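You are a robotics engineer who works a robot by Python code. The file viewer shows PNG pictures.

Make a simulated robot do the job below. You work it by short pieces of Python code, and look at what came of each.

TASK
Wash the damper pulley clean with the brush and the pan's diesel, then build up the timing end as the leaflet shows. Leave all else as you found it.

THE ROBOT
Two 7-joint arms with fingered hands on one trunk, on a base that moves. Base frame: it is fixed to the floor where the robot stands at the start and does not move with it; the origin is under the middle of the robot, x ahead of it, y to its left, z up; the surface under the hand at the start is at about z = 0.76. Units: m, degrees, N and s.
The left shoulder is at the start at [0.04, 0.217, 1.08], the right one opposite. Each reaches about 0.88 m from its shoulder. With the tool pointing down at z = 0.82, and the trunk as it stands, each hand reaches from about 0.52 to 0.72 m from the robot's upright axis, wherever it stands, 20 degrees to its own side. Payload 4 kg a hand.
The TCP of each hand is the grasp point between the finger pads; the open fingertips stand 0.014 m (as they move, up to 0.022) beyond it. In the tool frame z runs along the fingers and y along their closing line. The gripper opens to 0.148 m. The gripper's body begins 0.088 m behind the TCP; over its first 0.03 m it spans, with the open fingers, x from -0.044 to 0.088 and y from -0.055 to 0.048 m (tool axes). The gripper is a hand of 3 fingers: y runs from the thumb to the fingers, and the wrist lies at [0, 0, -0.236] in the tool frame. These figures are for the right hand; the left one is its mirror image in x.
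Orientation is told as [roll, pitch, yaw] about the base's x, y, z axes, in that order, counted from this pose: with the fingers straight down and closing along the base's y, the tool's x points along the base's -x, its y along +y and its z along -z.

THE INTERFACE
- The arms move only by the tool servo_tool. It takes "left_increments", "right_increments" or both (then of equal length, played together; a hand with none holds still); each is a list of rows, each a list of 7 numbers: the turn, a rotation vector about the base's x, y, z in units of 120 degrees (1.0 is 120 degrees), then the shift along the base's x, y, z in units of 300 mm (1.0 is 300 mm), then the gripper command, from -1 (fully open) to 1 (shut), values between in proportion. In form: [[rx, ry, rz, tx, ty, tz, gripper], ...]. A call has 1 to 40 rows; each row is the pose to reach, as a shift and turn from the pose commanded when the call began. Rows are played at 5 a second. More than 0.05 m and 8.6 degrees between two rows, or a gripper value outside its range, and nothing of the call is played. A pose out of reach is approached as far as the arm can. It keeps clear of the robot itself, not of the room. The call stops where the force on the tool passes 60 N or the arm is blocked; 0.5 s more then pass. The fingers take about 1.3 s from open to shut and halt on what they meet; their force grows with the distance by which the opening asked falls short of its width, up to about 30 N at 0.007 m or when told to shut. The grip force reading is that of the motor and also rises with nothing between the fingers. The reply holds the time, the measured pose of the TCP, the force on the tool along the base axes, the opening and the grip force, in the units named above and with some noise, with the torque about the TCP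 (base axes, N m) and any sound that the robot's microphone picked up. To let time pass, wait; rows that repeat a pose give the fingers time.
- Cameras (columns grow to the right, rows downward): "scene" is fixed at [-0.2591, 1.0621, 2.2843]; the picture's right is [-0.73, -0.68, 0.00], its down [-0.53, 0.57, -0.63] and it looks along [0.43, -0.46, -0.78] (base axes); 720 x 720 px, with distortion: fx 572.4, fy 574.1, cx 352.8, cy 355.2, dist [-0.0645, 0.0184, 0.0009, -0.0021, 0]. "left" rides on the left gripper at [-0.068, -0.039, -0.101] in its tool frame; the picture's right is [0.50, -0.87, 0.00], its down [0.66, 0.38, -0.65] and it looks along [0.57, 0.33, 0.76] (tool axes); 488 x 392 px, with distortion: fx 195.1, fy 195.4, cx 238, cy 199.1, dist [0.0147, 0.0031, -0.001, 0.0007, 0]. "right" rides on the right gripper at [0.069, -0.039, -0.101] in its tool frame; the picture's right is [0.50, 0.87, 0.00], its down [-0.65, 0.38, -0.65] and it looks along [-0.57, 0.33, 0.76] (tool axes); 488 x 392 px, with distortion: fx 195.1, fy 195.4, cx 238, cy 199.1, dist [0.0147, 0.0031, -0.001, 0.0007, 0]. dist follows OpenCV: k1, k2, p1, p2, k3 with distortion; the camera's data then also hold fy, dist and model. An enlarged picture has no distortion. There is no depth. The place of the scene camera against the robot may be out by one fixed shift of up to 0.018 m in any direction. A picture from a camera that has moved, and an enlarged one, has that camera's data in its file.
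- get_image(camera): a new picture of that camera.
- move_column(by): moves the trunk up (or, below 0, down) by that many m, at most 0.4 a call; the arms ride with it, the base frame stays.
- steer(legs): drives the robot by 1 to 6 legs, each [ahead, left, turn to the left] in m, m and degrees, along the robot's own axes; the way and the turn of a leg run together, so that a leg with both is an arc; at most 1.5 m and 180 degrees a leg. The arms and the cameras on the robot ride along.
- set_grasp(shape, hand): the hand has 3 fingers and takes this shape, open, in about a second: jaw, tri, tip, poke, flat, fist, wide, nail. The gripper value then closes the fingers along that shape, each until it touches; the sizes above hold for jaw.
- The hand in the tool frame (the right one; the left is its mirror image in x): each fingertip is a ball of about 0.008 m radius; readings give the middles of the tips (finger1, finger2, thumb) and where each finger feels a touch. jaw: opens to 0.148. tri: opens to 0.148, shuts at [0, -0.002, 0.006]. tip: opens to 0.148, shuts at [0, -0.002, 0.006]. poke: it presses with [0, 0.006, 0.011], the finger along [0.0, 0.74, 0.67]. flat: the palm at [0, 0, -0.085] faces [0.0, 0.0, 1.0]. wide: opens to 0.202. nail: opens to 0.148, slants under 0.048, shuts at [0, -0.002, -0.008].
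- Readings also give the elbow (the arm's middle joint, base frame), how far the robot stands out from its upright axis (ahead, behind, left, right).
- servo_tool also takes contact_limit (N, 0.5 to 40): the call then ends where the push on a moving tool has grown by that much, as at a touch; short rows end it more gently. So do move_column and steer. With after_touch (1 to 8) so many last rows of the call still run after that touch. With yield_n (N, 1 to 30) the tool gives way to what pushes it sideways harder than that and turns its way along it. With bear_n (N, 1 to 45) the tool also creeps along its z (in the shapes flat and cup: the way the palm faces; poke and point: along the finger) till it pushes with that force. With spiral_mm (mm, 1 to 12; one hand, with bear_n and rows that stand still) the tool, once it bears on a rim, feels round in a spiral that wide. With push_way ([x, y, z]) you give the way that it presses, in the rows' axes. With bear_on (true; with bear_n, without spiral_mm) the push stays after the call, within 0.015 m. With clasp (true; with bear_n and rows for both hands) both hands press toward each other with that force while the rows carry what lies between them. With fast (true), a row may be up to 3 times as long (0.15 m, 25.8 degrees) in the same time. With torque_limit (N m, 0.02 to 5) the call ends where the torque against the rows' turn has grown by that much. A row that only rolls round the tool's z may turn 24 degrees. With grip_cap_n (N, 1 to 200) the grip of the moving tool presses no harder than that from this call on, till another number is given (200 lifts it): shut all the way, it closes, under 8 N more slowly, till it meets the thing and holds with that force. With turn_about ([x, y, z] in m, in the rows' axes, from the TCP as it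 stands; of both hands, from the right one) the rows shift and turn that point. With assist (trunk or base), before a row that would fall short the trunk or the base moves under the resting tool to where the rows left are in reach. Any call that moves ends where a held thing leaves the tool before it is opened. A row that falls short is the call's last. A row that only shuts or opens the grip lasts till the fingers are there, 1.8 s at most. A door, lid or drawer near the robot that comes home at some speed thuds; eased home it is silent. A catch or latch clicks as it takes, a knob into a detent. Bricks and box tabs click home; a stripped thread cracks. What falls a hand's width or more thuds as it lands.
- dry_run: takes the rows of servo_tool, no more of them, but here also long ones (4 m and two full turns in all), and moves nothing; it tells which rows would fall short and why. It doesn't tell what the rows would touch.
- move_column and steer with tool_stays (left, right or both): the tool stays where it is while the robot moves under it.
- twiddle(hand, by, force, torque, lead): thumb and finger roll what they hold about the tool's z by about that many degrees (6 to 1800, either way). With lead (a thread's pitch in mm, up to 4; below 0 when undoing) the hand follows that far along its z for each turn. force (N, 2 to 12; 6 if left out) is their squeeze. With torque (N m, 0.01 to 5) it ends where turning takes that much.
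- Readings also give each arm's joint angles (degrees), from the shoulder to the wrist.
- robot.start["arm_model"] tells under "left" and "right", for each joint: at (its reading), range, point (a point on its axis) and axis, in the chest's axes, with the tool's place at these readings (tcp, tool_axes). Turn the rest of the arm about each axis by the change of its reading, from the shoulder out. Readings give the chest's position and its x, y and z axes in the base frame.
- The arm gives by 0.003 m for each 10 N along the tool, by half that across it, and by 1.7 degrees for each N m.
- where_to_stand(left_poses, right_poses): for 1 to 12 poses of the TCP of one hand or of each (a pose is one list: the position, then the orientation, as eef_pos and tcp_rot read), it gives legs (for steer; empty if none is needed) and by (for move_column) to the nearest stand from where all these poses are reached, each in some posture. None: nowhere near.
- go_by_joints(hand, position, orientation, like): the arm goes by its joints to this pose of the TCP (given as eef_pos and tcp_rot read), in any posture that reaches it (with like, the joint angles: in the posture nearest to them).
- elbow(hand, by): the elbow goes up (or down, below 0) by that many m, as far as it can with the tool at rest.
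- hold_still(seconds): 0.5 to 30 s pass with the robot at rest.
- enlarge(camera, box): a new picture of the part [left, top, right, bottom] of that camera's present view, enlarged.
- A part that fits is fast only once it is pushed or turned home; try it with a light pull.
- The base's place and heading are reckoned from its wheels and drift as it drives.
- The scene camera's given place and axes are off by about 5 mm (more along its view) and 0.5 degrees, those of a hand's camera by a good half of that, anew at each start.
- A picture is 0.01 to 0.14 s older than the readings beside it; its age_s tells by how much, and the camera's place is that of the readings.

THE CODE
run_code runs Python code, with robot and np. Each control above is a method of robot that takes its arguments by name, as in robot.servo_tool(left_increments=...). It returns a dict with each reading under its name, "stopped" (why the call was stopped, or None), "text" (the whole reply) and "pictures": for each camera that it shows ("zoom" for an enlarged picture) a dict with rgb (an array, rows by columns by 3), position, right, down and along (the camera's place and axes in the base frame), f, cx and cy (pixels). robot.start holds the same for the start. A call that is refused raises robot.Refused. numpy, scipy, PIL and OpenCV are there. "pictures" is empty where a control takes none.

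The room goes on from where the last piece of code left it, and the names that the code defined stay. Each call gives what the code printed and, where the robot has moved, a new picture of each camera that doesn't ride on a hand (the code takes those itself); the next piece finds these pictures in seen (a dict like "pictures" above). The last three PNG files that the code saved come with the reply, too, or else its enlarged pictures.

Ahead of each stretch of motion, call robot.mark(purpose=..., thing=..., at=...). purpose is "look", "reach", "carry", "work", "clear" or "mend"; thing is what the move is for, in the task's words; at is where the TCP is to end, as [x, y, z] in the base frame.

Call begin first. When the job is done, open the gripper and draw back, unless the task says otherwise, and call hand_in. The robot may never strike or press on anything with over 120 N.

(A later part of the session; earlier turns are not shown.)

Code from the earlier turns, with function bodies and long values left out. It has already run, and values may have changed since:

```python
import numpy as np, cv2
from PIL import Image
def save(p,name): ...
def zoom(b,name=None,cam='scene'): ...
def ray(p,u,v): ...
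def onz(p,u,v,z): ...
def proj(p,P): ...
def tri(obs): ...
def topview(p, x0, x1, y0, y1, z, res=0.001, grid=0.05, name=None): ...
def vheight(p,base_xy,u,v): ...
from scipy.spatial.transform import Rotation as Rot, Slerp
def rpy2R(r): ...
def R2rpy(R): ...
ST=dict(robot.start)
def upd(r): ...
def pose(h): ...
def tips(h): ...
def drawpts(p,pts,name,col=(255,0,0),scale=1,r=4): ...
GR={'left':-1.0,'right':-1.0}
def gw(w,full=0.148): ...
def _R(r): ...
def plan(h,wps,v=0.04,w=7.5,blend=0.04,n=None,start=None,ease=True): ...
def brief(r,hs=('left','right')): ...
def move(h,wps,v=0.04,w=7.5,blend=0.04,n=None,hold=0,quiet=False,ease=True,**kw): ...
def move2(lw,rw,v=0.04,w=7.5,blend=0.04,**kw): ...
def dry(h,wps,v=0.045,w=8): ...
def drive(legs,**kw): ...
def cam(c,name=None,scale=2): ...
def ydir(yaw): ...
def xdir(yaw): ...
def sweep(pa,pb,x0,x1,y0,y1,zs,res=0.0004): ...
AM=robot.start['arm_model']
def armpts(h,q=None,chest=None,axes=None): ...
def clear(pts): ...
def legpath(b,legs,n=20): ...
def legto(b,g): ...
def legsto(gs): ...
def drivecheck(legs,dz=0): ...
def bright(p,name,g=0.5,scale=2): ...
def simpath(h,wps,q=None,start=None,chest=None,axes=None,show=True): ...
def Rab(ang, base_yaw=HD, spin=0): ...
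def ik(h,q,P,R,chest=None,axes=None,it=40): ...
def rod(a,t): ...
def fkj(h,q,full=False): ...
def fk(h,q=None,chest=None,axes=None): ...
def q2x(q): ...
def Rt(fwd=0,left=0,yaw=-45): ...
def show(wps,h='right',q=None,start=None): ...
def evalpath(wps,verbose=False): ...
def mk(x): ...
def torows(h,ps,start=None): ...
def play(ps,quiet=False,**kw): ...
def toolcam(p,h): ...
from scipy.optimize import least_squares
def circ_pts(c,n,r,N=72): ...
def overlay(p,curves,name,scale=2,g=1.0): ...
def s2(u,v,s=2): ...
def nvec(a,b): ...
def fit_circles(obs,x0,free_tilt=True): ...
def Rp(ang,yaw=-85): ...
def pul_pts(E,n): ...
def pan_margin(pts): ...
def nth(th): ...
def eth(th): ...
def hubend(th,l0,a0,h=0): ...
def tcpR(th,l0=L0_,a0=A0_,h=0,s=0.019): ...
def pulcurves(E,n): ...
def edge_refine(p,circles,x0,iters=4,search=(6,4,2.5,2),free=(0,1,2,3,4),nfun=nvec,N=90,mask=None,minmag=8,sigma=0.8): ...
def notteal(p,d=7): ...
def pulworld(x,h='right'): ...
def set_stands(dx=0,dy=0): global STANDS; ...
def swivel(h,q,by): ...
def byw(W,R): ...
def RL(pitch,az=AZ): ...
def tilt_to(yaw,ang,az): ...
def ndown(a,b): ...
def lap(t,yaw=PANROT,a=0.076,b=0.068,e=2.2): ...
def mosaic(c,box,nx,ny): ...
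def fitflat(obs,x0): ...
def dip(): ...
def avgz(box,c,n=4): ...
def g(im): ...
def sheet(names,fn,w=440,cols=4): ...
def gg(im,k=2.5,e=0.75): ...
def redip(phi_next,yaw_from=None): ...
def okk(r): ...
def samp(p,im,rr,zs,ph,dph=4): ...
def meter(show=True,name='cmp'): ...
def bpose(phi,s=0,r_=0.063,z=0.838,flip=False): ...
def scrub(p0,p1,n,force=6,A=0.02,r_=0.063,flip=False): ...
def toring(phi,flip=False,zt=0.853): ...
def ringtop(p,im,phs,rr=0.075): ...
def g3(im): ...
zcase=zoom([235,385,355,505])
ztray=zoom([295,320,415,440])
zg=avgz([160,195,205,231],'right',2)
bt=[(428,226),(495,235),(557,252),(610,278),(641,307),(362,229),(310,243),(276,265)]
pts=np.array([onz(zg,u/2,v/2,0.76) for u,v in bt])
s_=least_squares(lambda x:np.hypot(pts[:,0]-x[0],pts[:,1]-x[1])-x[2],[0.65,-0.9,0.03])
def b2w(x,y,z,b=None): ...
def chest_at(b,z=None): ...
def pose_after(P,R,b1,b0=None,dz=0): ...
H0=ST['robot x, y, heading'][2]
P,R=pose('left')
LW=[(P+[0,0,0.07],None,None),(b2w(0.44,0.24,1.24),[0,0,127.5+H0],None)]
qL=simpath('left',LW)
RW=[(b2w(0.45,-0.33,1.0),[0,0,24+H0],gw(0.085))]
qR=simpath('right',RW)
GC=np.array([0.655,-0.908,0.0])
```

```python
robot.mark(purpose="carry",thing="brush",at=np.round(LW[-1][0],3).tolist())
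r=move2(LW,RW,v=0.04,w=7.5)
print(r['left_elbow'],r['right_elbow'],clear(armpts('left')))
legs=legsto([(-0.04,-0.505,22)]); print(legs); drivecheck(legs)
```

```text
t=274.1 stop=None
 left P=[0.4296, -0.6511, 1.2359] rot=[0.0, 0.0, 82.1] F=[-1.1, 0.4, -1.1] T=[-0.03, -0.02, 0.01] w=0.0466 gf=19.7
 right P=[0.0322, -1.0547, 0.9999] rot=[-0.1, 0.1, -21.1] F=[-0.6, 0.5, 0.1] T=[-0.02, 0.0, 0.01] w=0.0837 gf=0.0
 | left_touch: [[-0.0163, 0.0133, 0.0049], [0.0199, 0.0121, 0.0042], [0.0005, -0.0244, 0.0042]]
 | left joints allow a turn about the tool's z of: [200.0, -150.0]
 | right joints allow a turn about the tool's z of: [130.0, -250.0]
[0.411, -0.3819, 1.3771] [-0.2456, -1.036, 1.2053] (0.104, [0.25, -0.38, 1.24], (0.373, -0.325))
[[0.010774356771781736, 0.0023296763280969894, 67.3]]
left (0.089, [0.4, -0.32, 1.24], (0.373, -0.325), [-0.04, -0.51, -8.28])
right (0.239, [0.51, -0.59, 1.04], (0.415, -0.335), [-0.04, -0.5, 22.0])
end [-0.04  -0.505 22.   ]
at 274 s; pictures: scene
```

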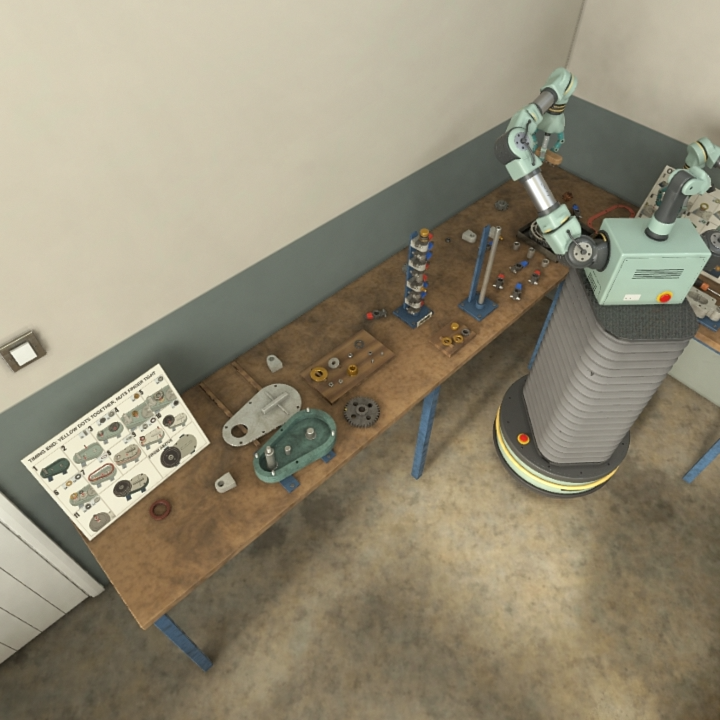

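```python
robot.mark(purpose="reach",thing="crank gear",at=[0.655,-0.908,0.775])
r=drive(legs)
if not r['stopped']:
    r=move('right',[(GC+[-0.004,0.004,0.85],[0,0,46],None)])
    pg1=cam('right','a',2)
    u=np.ravel(proj(pg1,GC+[0,0,0.775])); print(u)
    def zat(h,P,half=45):
        p=cam(h); u=np.ravel(proj(p,np.array(P,float))); W,H=(720,720) if h=='scene' else (488,392); hy=half*H/W
        l=np.clip(u[0]-half,0,W-2*half); t=np.clip(u[1]-hy,0,H-2*hy)
        q=zoom([float(l),float(t),float(l+2*half),float(t+2*hy)],cam=h)
        if h!='scene': q['tcp']=pose(h); q['hand']=h
        return q
    zg1=zat('right',GC+[0,0,0.775],55); bright(zg1,'b',0.8,2.5)
```

```text
t=278.3 stop=None
 left P=[0.2855, -0.12, 1.2379] rot=[0.0, -0.1, 148.6] F=[0.2, 1.0, -0.8] T=[0.01, -0.03, -0.01] w=0.0476 gf=19.9
 right P=[0.4971, -0.6479, 0.9998] rot=[-0.1, 0.1, 45.2] F=[-0.1, -0.3, 0.3] T=[0.01, 0.01, 0.0] w=0.0847 gf=0.1
 | left_touch: [[-0.0156, 0.0137, 0.0046], [0.0199, 0.0119, 0.0043], [-0.0001, -0.0244, 0.004]]
 base [-0.0424, -0.5023, 20.7] chest [-0.0364, -0.5029, 1.1423] out [0.508, 0.276, 0.493, 0.585]
t=281.0 stop=None
 right P=[0.6519, -0.9047, 0.8507] rot=[-0.1, 0.2, 45.8] F=[-0.4, -1.3, -0.1] T=[0.0, -0.01, -0.02] w=0.0847 gf=0.2
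 | left_touch: [[-0.0164, 0.0144, 0.0049], [0.0196, 0.0119, 0.0044], [0.0003, -0.0244, 0.0029]]
 | right joints allow a turn about the tool's z of: [150.0, -190.0]
[232.11366222 137.75500491]
at 281 s; pictures: scene, a.png, b.png
```

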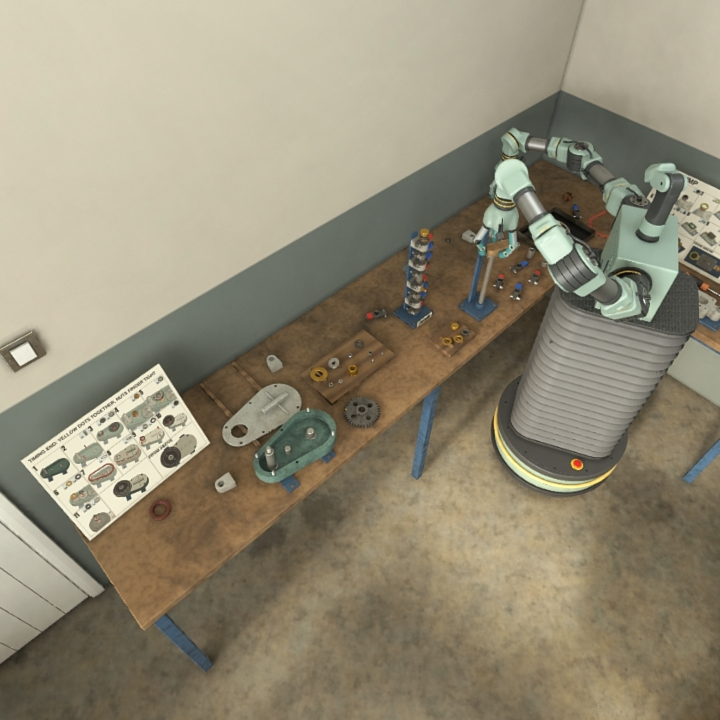

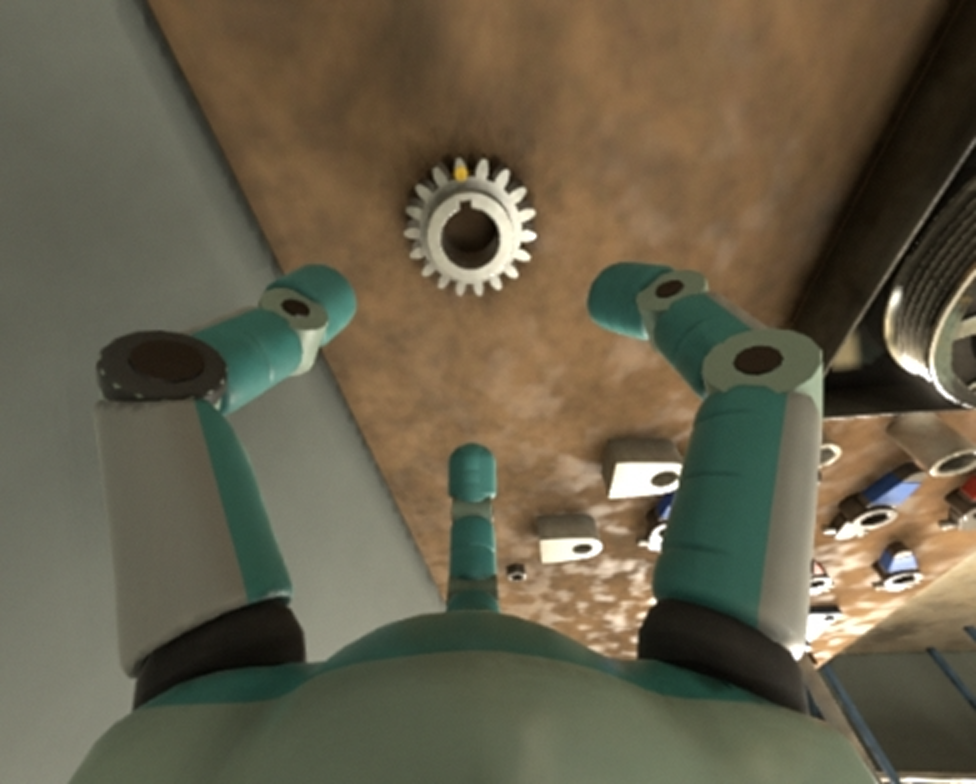

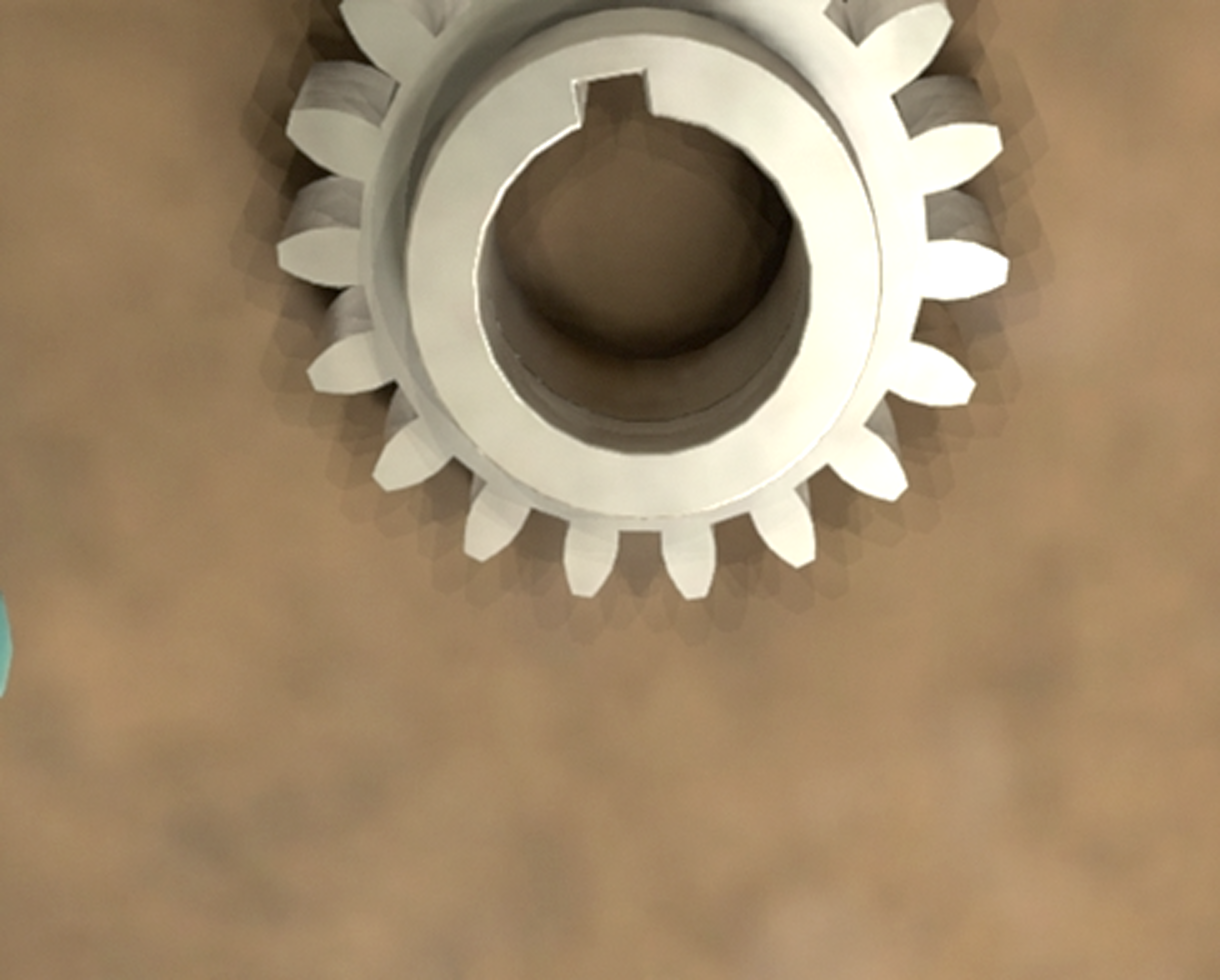

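```python
def tv(p,c,z,half=0.04,n=800,name=None,marks=(),g_=0.8,grid=0.01):
    """rectified view at height z centred on c; up=+x, left=+y"""
    res=2*half/n; xs=c[0]+half-(np.arange(n)+.5)*res; ys=c[1]+half-(np.arange(n)+.5)*res
    X,Y=np.meshgrid(xs,ys,indexing='ij'); uv=proj(p,np.stack([X,Y,np.full_like(X,z)],-1)).astype(np.float32)
    im=cv2.remap(np.ascontiguousarray(p['rgb']).astype(np.uint8),uv[...,0],uv[...,1],cv2.INTER_CUBIC)
    im=((im/255.)**g_*255).astype(np.uint8); ov=im.copy()
    if grid:
        for k in range(-int(half/grid),int(half/grid)+1):
            q=int(round(n/2+k*grid/res)); col=(0,255,255) if k else (255,0,0); cv2.line(ov,(q,0),(q,n),col,1); cv2.line(ov,(0,q),(n,q),col,1)
        im=cv2.addWeighted(im,0.7,ov,0.3,0)
    for m in marks:
        px=((c[1]+half-m[1])/res-.5,(c[0]+half-m[0])/res-.5)
        cv2.circle(im,(int(px[0]*16),int(px[1]*16)),int(m[2]/res*16),(255,0,255),1,cv2.LINE_AA,4)
    if name: Image.fromarray(im).save(name+'.png')
    return im
def polar(p,c,z,r0,r1,nr=12,na=1440):
    an=np.arange(na)*360/na; rs=np.linspace(r0,r1,nr)
    P=np.stack([c[0]+np.outer(rs,np.cos(np.radians(an))),c[1]+np.outer(rs,np.sin(np.radians(an))),np.full((nr,na),z)],-1)
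    uv=proj(p,P).astype(np.float32)
    return an,cv2.remap(np.asarray(p['rgb']).astype(np.float32),uv[...,0],uv[...,1],cv2.INTER_LINEAR)
def dotaz(p,c,z,r0,r1):
    an,im=polar(p,c,z,r0,r1); y=np.clip(np.minimum(im[...,0],im[...,1]*1.25)-2.2*im[...,2]-20,0,None).sum(0)
    from scipy.ndimage import label
    sh=int(np.argmin(np.convolve(np.r_[y,y[:99]],np.ones(100),'valid'))+50)%len(y); y=np.roll(y,-sh); an=np.roll(an,-sh); an=np.unwrap(an,period=360)
    lb,n=label(y>0.15*y.max()); return [round(float(((an*y)[lb==i].sum()/y[lb==i].sum()+180)%360-180),1) for i in range(1,n+1) if y[lb==i].sum()>0.08*y.sum()]
c0=onz(pg1,470/2,232/2,0.78); print(c0)
zg1=zat('right',c0,50)
x,n_,e=edge_refine(zg1,[(0.0131,0),(0.019,0)],[*c0,0,0],free=(0,1,2),nfun=ndown,search=(10,5,3,2)); print(x,n_,e)
x2,n_,e=edge_refine(zg1,[(0.0131,0),(0.019,0)],[*c0,0,0],free=(0,1),nfun=ndown,search=(10,5,3,2)); print(x2,n_,e)
A=tv(zg1,x2,0.78,marks=[(*x2[:2],0.0131),(*x2[:2],0.019)]); B=tv(zg1,x2,0.774,marks=[(*x2[:2],0.030)])
Image.fromarray(np.hstack([A,B])).save('a.png'); print(dotaz(zg1,x2,0.774,0.021,0.03))
```

```text
[ 0.64688854 -0.92786437  0.78      ]
[ 0.64780087 -0.9260181   0.77634265  0.          0.        ] 103 0.00020862097063448562
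[ 0.64769851 -0.92702199  0.78        0.          0.        ] 93 0.0001929303400762354
[-96.1]
at 281 s; pictures: a.png
```

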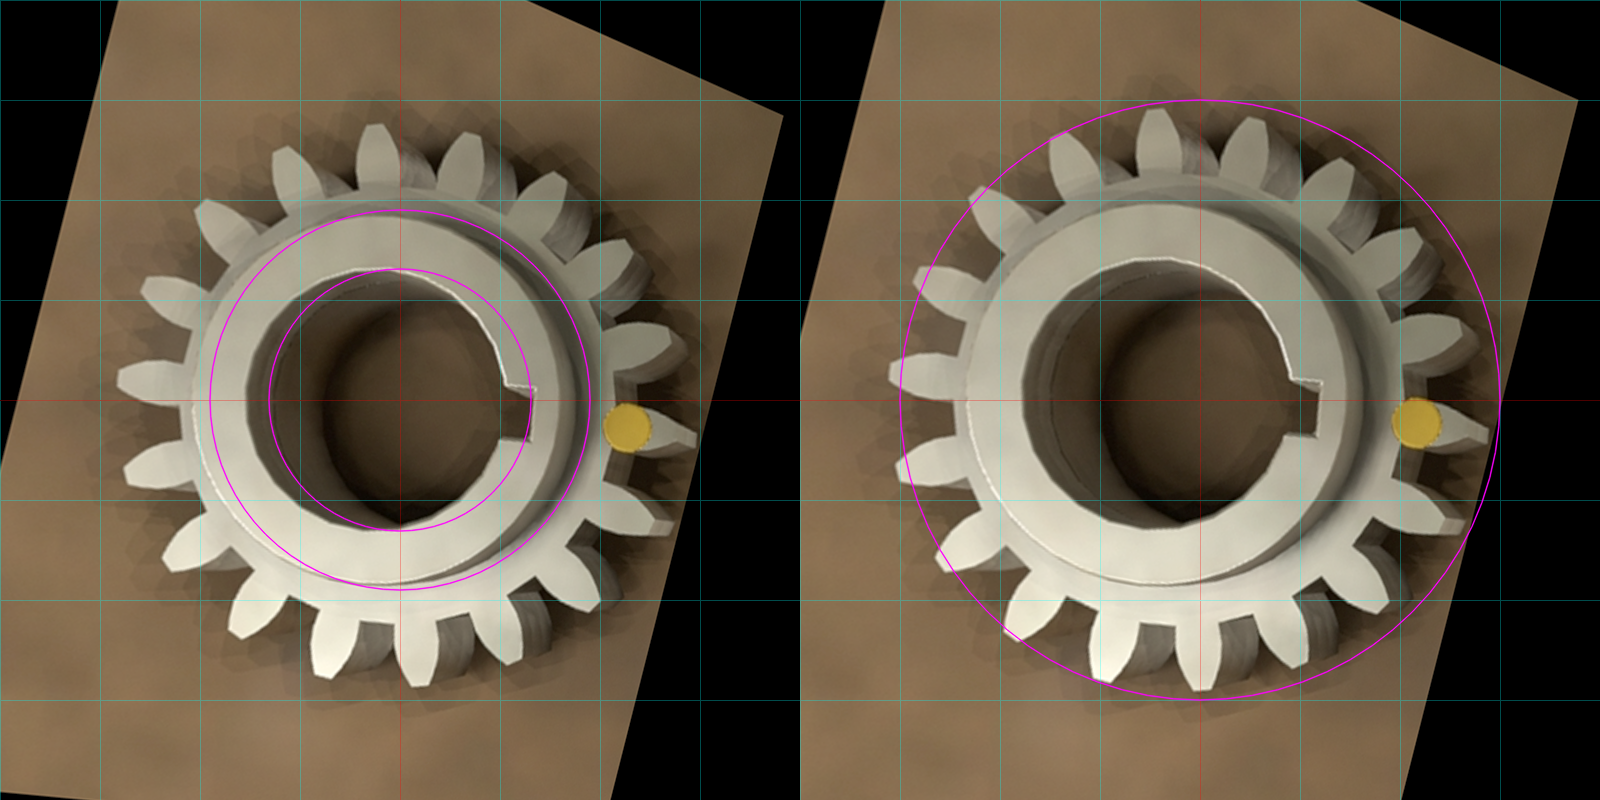

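```python
CAL=[]   # (hand, picture, tag)
CAL.append(('right',zg1,'crank_a'))
G=np.array([0.6466,-0.9266,0.7765])
robot.mark(purpose="reach",thing="crank gear",at=G.round(3).tolist())
r=move('right',[(G+[0,0,0.03],[0,0,43.5],gw(0.076)),(G,None,None)],v=0.025,blend=0.015)
zg2=zat('right',G,75); CAL.append(('right',zg2,'crank_b'))
A=tv(zg2,G,0.78,marks=[(*G[:2],0.0131),(*G[:2],0.019)]); B=tv(zg2,G,0.774,half=0.05,marks=[(*G[:2],0.030)]+[(*t[:2],0.008) for t in tips('right')])
Image.fromarray(np.hstack([A,B])).save('a.png')
```

```text
t=283.5 stop=None
 right P=[0.6451, -0.9256, 0.7758] rot=[-0.1, 0.0, 43.9] F=[0.6, 1.0, -0.1] T=[0.01, 0.03, -0.04] w=0.0763 gf=0.1
 | left_touch: [[-0.0162, 0.0139, 0.0046], [0.0201, 0.0126, 0.0037], [0.0001, -0.0238, 0.004]]
 | right joints allow a turn about the tool's z of: [150.0, -190.0]
at 284 s; pictures: scene, a.png
```

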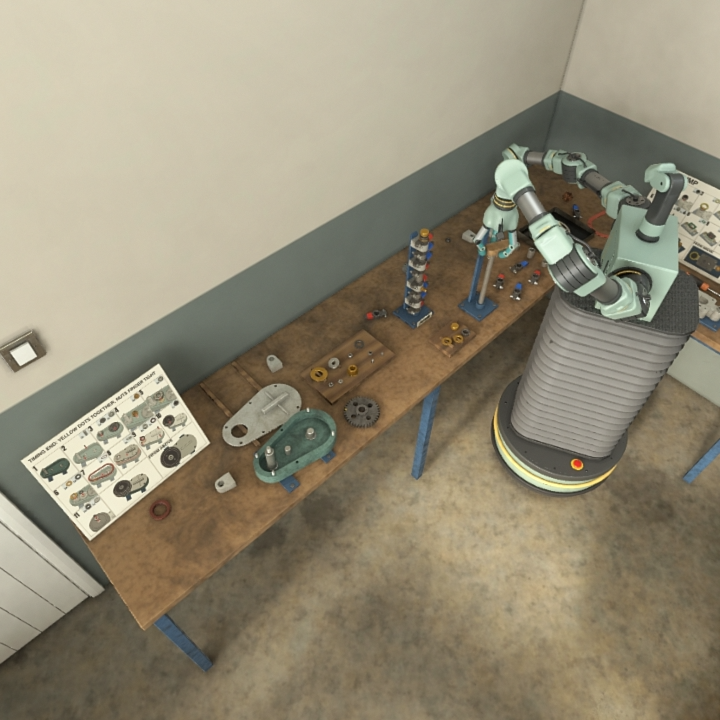

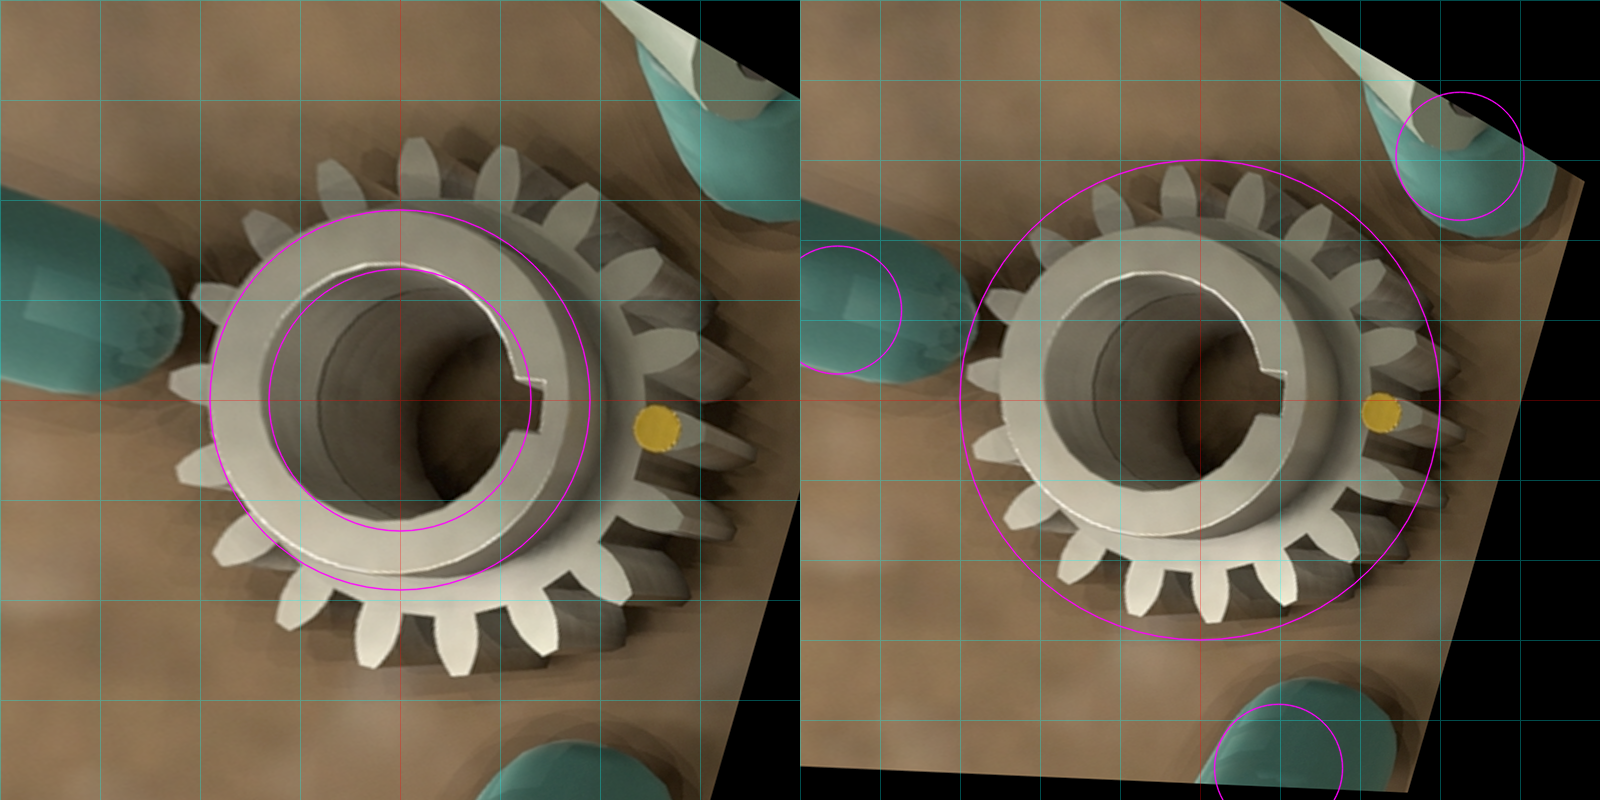

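```python
def grip(h,g=1.0,n=3,**kw):
    P,R=pose(h); r=upd(robot.servo_tool(**{h+'_increments':[[0,0,0,0,0,0,g]]*n},**kw)); GR[h]=g; brief(r,(h,)); print(' tips',r[h+'_fingertips']); return r
r=grip('right',1.0,2,grip_cap_n=18)
zg3=zat('right',G,75); CAL.append(('right',zg3,'crank_held_on_bench')); TG3=np.array(ST['right_fingertips'])
A=tv(zg3,pose('right')[0],0.7765,marks=[(*pose('right')[0][:2],0.0131),(*pose('right')[0][:2],0.019)]); B=tv(zg3,pose('right')[0],0.769,half=0.05,marks=[(*pose('right')[0][:2],0.030)]+[(*t[:2],0.008) for t in tips('right')])
Image.fromarray(np.hstack([A,B])).save('a.png')
```

```text
t=285.4 stop=None
 right P=[0.6444, -0.9267, 0.7756] rot=[-0.2, 0.0, 43.9] F=[0.8, -0.5, 0.0] T=[0.0, -0.02, -0.01] w=0.0510 gf=18.6
 | left_mean force: [-0.14, -0.18, -0.47]
 | left_touch: [[-0.0163, 0.0141, 0.0053], [0.02, 0.0117, 0.0042], [-0.0001, -0.024, 0.004]]
 | right_mean force: [0.3, -0.04, 0.12]
 | right_touch: [[0.0261, 0.015, 0.0047], [-0.025, 0.0151, 0.0049], [0.0001, -0.0293, 0.0053]]
 | right joints allow a turn about the tool's z of: [150.0, -190.0]
 tips [[0.0288, 0.0164, 0.0047], [-0.0272, 0.0168, 0.0046], [-0.0002, -0.0318, 0.0052]]
at 285 s; pictures: scene, a.png
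```

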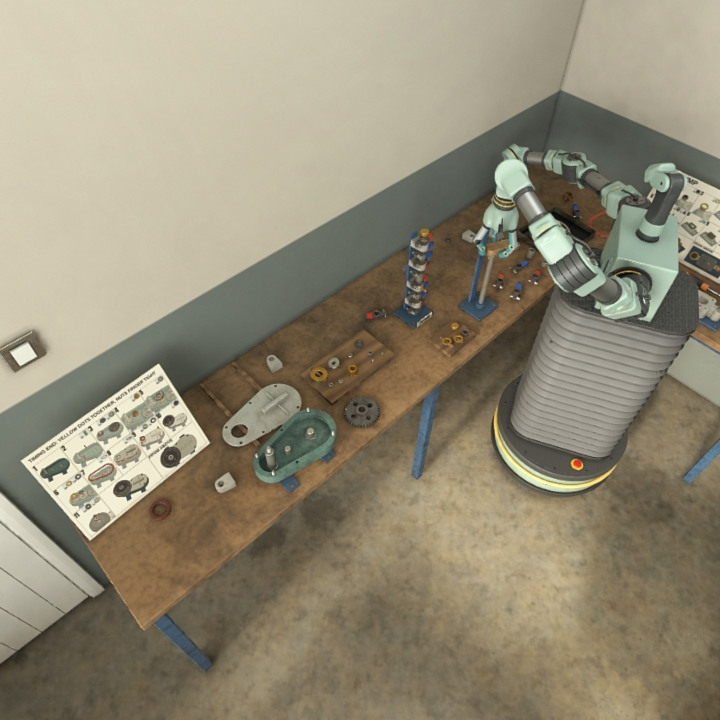

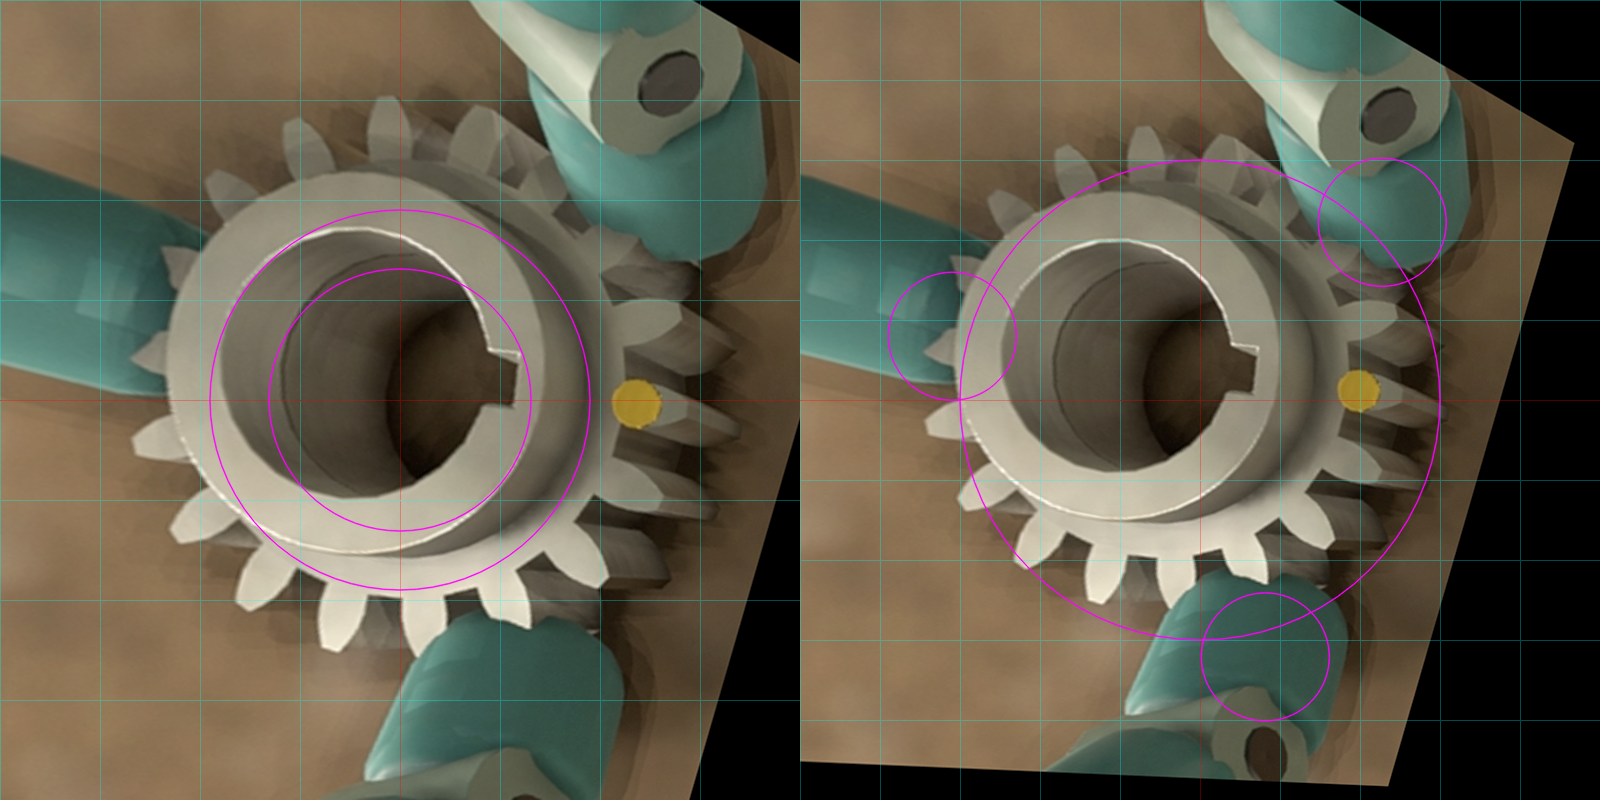

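```python
H0=ST['robot x, y, heading'][2]; P,R=pose('right')
RW=[(P+[0,0,0.09],None,None),(b2w(0.27,-0.45,0.97),[0,0,30+H0],None)]
qR=simpath('right',RW)
robot.mark(purpose="carry",thing="crank gear",at=np.round(RW[-1][0],3).tolist())
r=move('right',RW); print(r['right_elbow'],r['right_fingertips'])
legs=legsto([(-0.12,-0.12,5),(-0.03,0.29,0)]); print(np.round(legs,3)); drivecheck(legs)
```

```text
right q [ 108.   96.  -93.  131. -128.  129.   50.] elbow [ 0.196 -1.037  1.14 ] err 0.0001 clear (0.4, [0.12, -0.72, 1.14], (0.373, -0.325))
t=288.4 stop=None
 right P=[0.3712, -0.825, 0.968] rot=[0.3, -0.4, 50.6] F=[0.5, 0.2, -2.2] T=[0.01, -0.03, -0.03] w=0.0507 gf=17.9
 | left_touch: [[-0.0156, 0.0141, 0.0047], [0.0204, 0.012, 0.0036], [0.0005, -0.0255, 0.0044]]
 | right_touch: [[0.0261, 0.0144, 0.0042], [-0.0245, 0.0161, 0.0053], [-0.0006, -0.0282, 0.0051]]
 | right joints allow a turn about the tool's z of: [120.0, -220.0]
[0.1936, -1.0357, 1.1401] [[0.0288, 0.0164, 0.0047], [-0.0272, 0.0168, 0.0046], [-0.0002, -0.0318, 0.0052]]
[[ 9.00e-03  3.91e-01 -1.57e+01]
 [ 1.08e-01  4.06e-01 -5.00e+00]]
left (0.194, [0.29, -0.13, 1.24], (0.535, -0.135), [-0.05, -0.48, 19.92])
right (0.094, [0.21, -0.31, 1.06], (0.373, -0.325), [-0.07, 0.13, 2.0])
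end [-0.03  0.29 -0.  ]
at 288 s; pictures: scene
```

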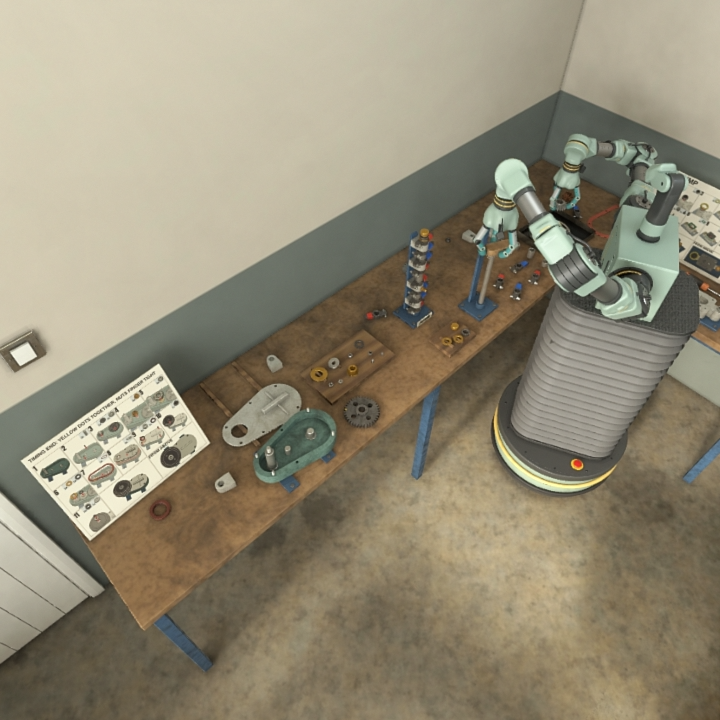

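```python
def reachtest(h,b,targets,q=None,zc=None,start=None):
    ch,ax=chest_at(b,zc); q=np.array(ST[h+'_joint angles'] if q is None else q,float)
    st=pose_after(*pose(h),b,dz=0 if zc is None else zc-ST['chest position'][2]) if start is None else start
    for name,P,yaw in targets:
        P=np.array(P,float); wps=[(P+[0,0,0.08],[0,0,yaw],None),(P,None,None)]; worst=0; best=(9,)
        for Pk,Rk,g_ in plan(h,wps,v=0.03,w=8,start=st):
            q,ep,er=ik(h,q,Pk,Rk,ch,ax); worst=max(worst,ep); c=clear(armpts(h,q,ch,ax)); best=min(best,c,key=lambda c:c[0])
        st=(P,rpy2R([0,0,yaw])); print('  %-10s'%name,'q',q.round(0),'elbow',fk(h,q,ch,ax)[0][3].round(2),'err %.3f'%worst,'clr',best[0])
    return q
set_stands(0,0)
for b in [(-0.02,0.28,0),(0.0,0.25,0),(0.0,0.25,-8)]:
    print(b); reachtest('left',b,[('brush',(0.46,0.865,0.79),127.5),('dowel1',(0.495,0.14,0.79),30),('holefar',(0.52,0.55,0.81),30),('dowel2',(0.497,0.095,0.79),30),('holenear',(0.41,0.55,0.81),30),('camgear',(0.39,0.31,0.785),0),('cam',(0.46,0.47,0.80),45)])
```

```text
(-0.02, 0.28, 0)
  brush      q [  90.   63. -117.   60.  -98.   79.    9.] elbow [0.21 0.81 1.13] err 0.000 clr 0.589
  dowel1     q [  86.  -17. -113.   50. -102.   84.  -20.] elbow [0.36 0.37 1.11] err 0.000 clr 0.17
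  holefar    q [  96.   38. -120.   85. -104.   76.  -37.] elbow [0.32 0.7  1.16] err 0.000 clr 0.184
  dowel2     q [  76.  -23.  -90.   37. -133.  100.  -30.] elbow [0.33 0.33 1.07] err 0.009 clr 0.13
  holenear   q [  77.   54.  -91.  113. -132.   99.  -30.] elbow [0.25 0.77 1.09] err 0.000 clr 0.141
  camgear    q [  76.   19.  -96.  107. -137.  101.  -32.] elbow [0.36 0.59 1.06] err 0.000 clr 0.327
  cam        q [  74.   39.  -87.  101. -135.  103.  -14.] elbow [0.31 0.7  1.06] err 0.000 clr 0.341
(0.0, 0.25, 0)
  brush      q [  90.   65. -119.   58.  -96.   78.    4.] elbow [0.21 0.79 1.13] err 0.000 clr 0.557
  dowel1     q [  89.  -10. -114.   65. -104.   81.  -10.] elbow [0.39 0.38 1.12] err 0.000 clr 0.17
  holefar    q [  98.   43. -123.   90. -104.   74.  -38.] elbow [0.32 0.7  1.17] err 0.000 clr 0.184
  dowel2     q [  87.  -18. -114.   52. -101.   83.  -15.] elbow [0.37 0.33 1.11] err 0.000 clr 0.126
  holenear   q [ 104.   54. -130.  117. -115.   72.  -19.] elbow [0.27 0.75 1.18] err 0.000 clr 0.141
  camgear    q [  95.   17. -122.  114. -118.   71.  -12.] elbow [0.39 0.55 1.16] err 0.000 clr 0.327
  cam        q [  97.   40. -122.  107. -113.   73.    0.] elbow [0.33 0.68 1.17] err 0.000 clr 0.341
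(0.0, 0.25, -8)
  brush      q [ 101.   77. -132.   65.  -94.   75.    7.] elbow [0.22 0.79 1.14] err 0.000 clr 0.491
  dowel1     q [  92.   -0. -118.   75. -101.   75.   -1.] elbow [0.42 0.38 1.14] err 0.000 clr 0.17
  holefar    q [ 105.   53. -133.   97. -103.   70.  -32.] elbow [0.33 0.71 1.19] err 0.000 clr 0.184
  dowel2     q [  91.   -8. -118.   64.  -98.   77.   -5.] elbow [0.41 0.34 1.13] err 0.000 clr 0.126
  holenear   q [ 114.   63. -142.  123. -117.   69.  -14.] elbow [0.28 0.75 1.19] err 0.000 clr 0.141
  camgear    q [  99.   24. -128.  121. -119.   66.   -3.] elbow [0.42 0.54 1.18] err 0.000 clr 0.327
  cam        q [ 104.   48. -132.  113. -112.   68.    7.] elbow [0.35 0.68 1.19] err 0.000 clr 0.341
at 288 s; pictures: none, as the robot has not moved
```

```python
set_stands(-0.02,-0.015)
legs=legsto([(-0.14,-0.13,0),(-0.015,0.25,-8)]); drivecheck(legs)
robot.mark(purpose="carry",thing="brush and crank gear (to the timing case)",at=[0.46,0.865,0.79])
r=drive(legs)
pl=cam('left','a',2); pr=cam('right','b',2)
```

```text
left (0.19, [0.29, -0.13, 1.24], (0.53, -0.15000000000000002), [-0.05, -0.48, 19.66])
right (0.133, [0.17, -0.3, 1.08], (0.368, -0.34), [-0.04, 0.18, -6.4])
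end [-0.015  0.25  -8.   ]
t=294.0 stop=None
 left P=[0.4397, 0.4621, 1.237] rot=[-0.1, 0.0, 120.2] F=[-0.1, -0.2, 0.0] T=[0.03, 0.02, 0.04] w=0.0462 gf=19.6
 right P=[0.1805, -0.1994, 0.9676] rot=[0.3, 0.0, 22.0] F=[-0.7, 0.4, -2.8] T=[-0.01, -0.04, 0.03] w=0.0507 gf=18.1
 | left_touch: [[-0.0158, 0.0143, 0.0043], [0.0196, 0.011, 0.0039], [0.0002, -0.0243, 0.0039]]
 | right_touch: [[0.0254, 0.0144, 0.0049], [-0.0254, 0.0159, 0.0053], [0.0004, -0.0293, 0.0055]]
 base [-0.0299, 0.2817, -7.3] chest [-0.0254, 0.279, 1.1385] out [0.504, 0.276, 0.489, 0.652]
at 294 s; pictures: scene, a.png, b.png
```

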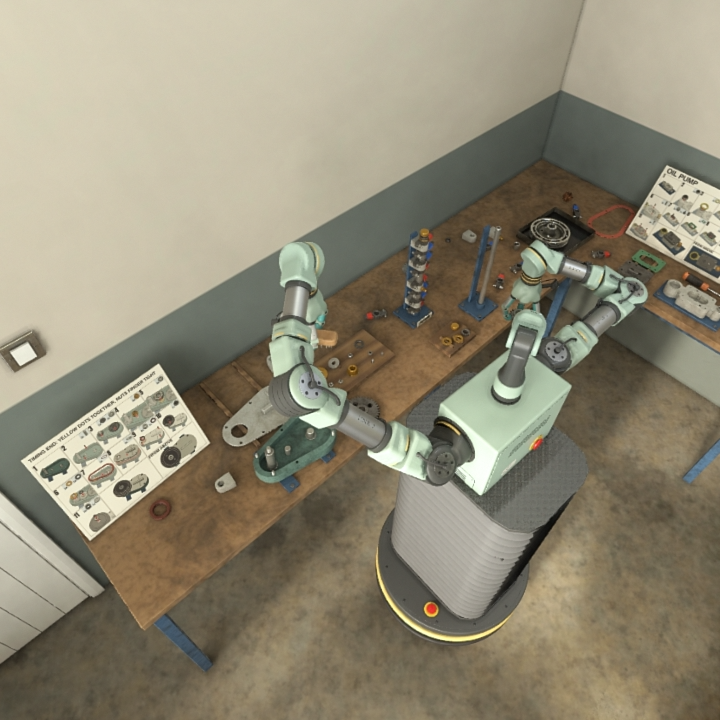

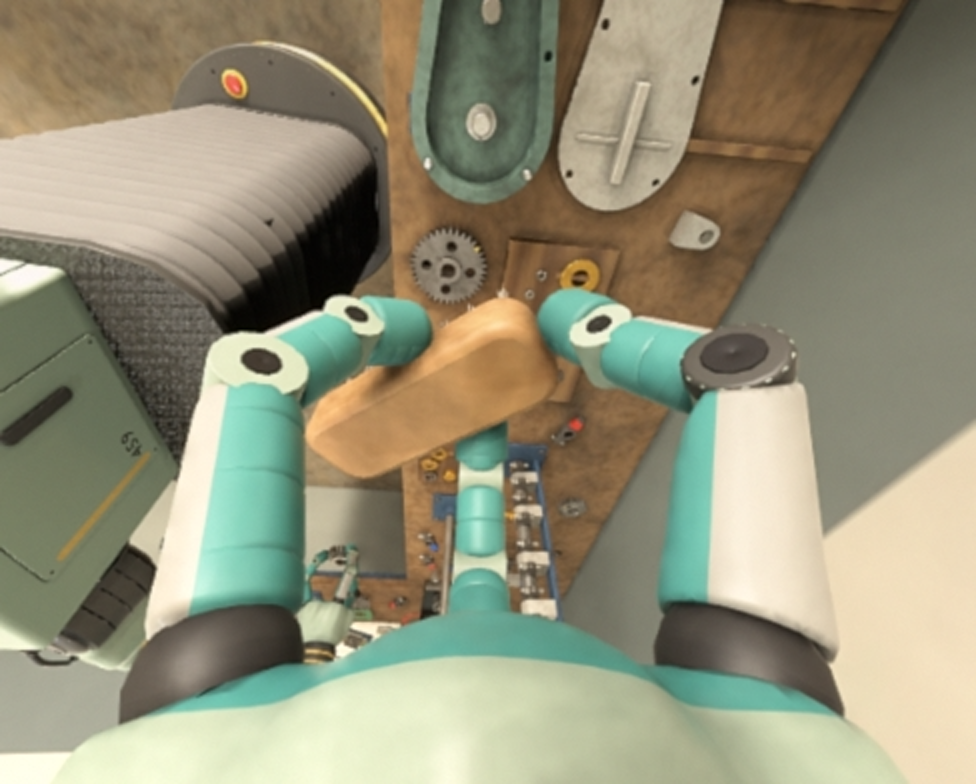

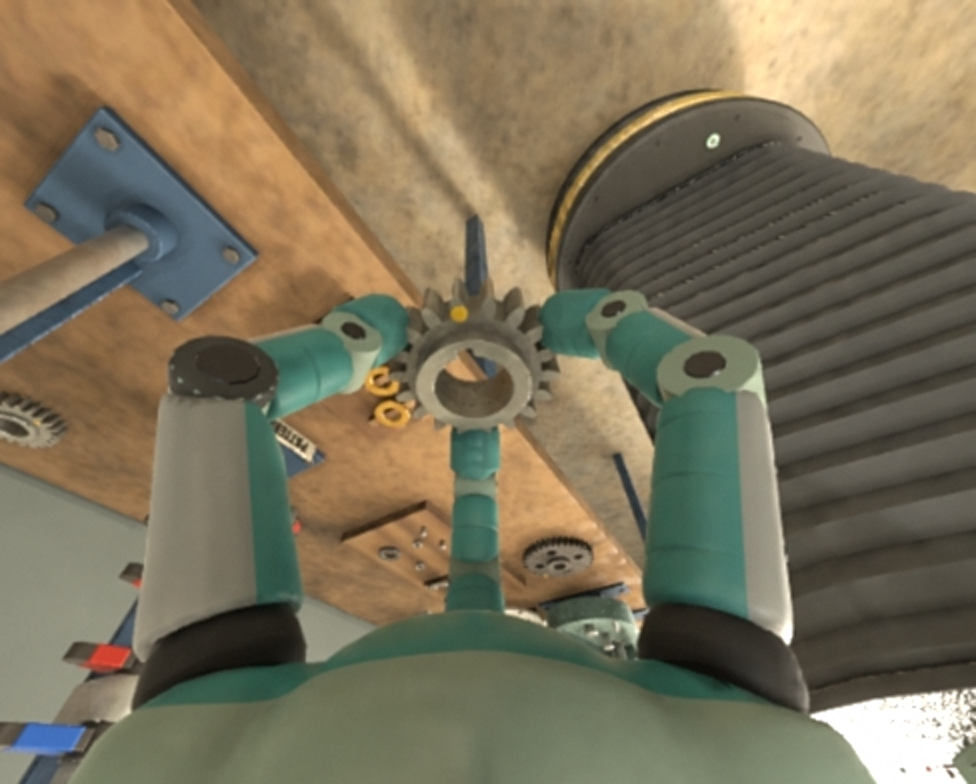

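```python
def shot(h,box,nx=1,ny=1):
    q=mosaic(h,box,nx,ny) if nx*ny>1 else zoom(box,cam=h)
    q['tcp']=pose(h); q['hand']=h; q['base']=list(ST['robot x, y, heading']); return q
mL0=shot('left',[190,0,370,165],2,2); bright(mL0,'a',0.8,1.3); print(mL0['rgb'].shape)
SC={'cam':(zcase,816/1.8,492/1.8),'idl':(zcase,572/1.8,680/1.8),'crk':(zcase,363/1.8,673/1.8),'sFB':(zcase,790/1.8,249/1.8),'sNB':(zcase,1058/1.8,501/1.8),'sFS':(zcase,232/1.8,741/1.8),'sNS':(zcase,412/1.8,930/1.8),'hF':(zcase,507/1.8,482/1.8),'hN':(zcase,673/1.8,826/1.8),'cg':(ztray,721/1.8,962/1.8)}
for k,z_ in dict(cam=0.797,idl=0.80,crk=0.875,sFB=0.815,sNB=0.815,sFS=0.815,sNS=0.815,hF=0.80,hN=0.80,cg=0.782).items(): print(k,onz(*SC[k],z_).round(4))
print('cam',onz(pl,481/2,120/2,0.797).round(4),'cg',onz(pl,449/2,270/2,0.782).round(4),'sNB',onz(pl,427/2,165/2,0.815).round(4),'sFB',onz(pl,528/2,177/2,0.815).round(4),'hF',onz(pl,548/2,56/2,0.80).round(4))
```

```text
(779, 942, 3)
cam [0.4554 0.478  0.797 ]
idl [0.4603 0.5669 0.8   ]
crk [0.4655 0.6275 0.875 ]
sFB [0.5099 0.4333 0.815 ]
sNB [0.3953 0.4415 0.815 ]
sFS [0.5067 0.6471 0.815 ]
sNS [0.4291 0.6521 0.815 ]
hF [0.52   0.5359 0.8   ]
hN [0.4074 0.5792 0.8   ]
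cg [0.3999 0.3072 0.782 ]
cam [0.4452 0.4867 0.797 ] cg [0.4003 0.3076 0.782 ] sNB [0.3826 0.4462 0.815 ] sFB [0.5013 0.434  0.815 ] hF [0.5135 0.5397 0.8   ]
at 294 s; pictures: a.png
```

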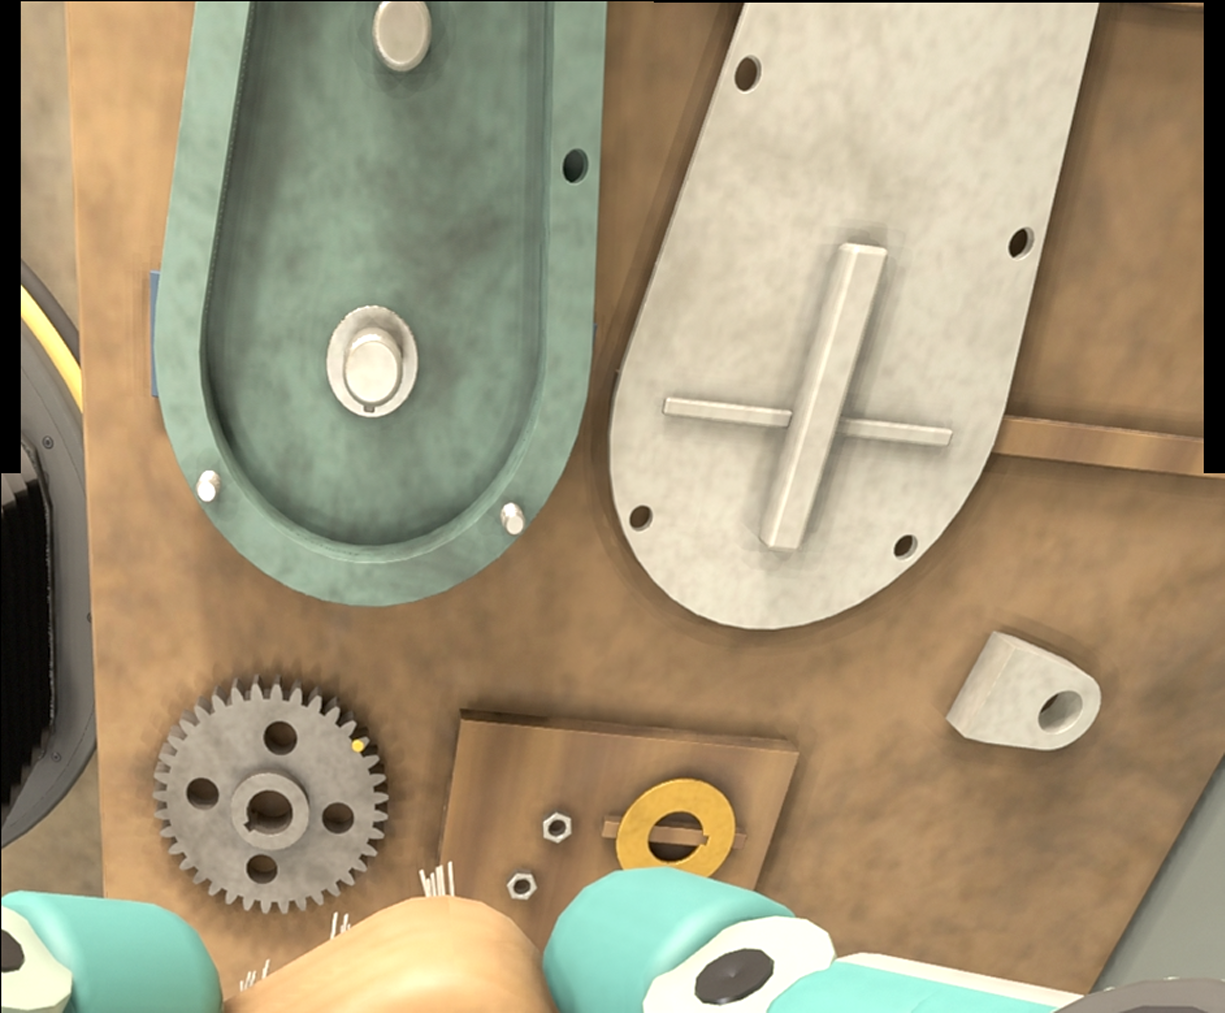

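```python
zbh=shot('left',[145,140,290,250]); sheet(['zb','zbz','zbr','pL','zL1','zL2','zs','zL3','zL4','zB','zbh','za'],'a.png')
for n in ['zb','zbz','zbr','pL','zL1','zL2','zL3','zL4','zB']: print(n,np.round(globals()[n]['position'],3),np.round(globals()[n]['along'],2),np.round(globals()[n]['right'],2))
```

```text
Traceback (most recent call last):
  File "code119", line 1, in <module>
    zbh=shot('left',[145,140,290,250]); sheet(['zb','zbz','zbr','pL','zL1','zL2','zs','zL3','zL4','zB','zbh','za'],'a.png')
                                        ~~~~~^^^^^^^^^^^^^^^^^^^^^^^^^^^^^^^^^^^^^^^^^^^^^^^^^^^^^^^^^^^^^^^^^^^^^^^^^^^^^^
  File "code94", line 4, in sheet
    im=np.asarray(globals()[n]['rgb']).astype(np.uint8); h_=int(w*0.85)
                  ~~~~~~~~~~~~^^^^^^^
IndexError: only integers, slices (`:`), ellipsis (`...`), numpy.newaxis (`None`) and integer or boolean arrays are valid indices
at 294 s; pictures: 397_zoom.png
```

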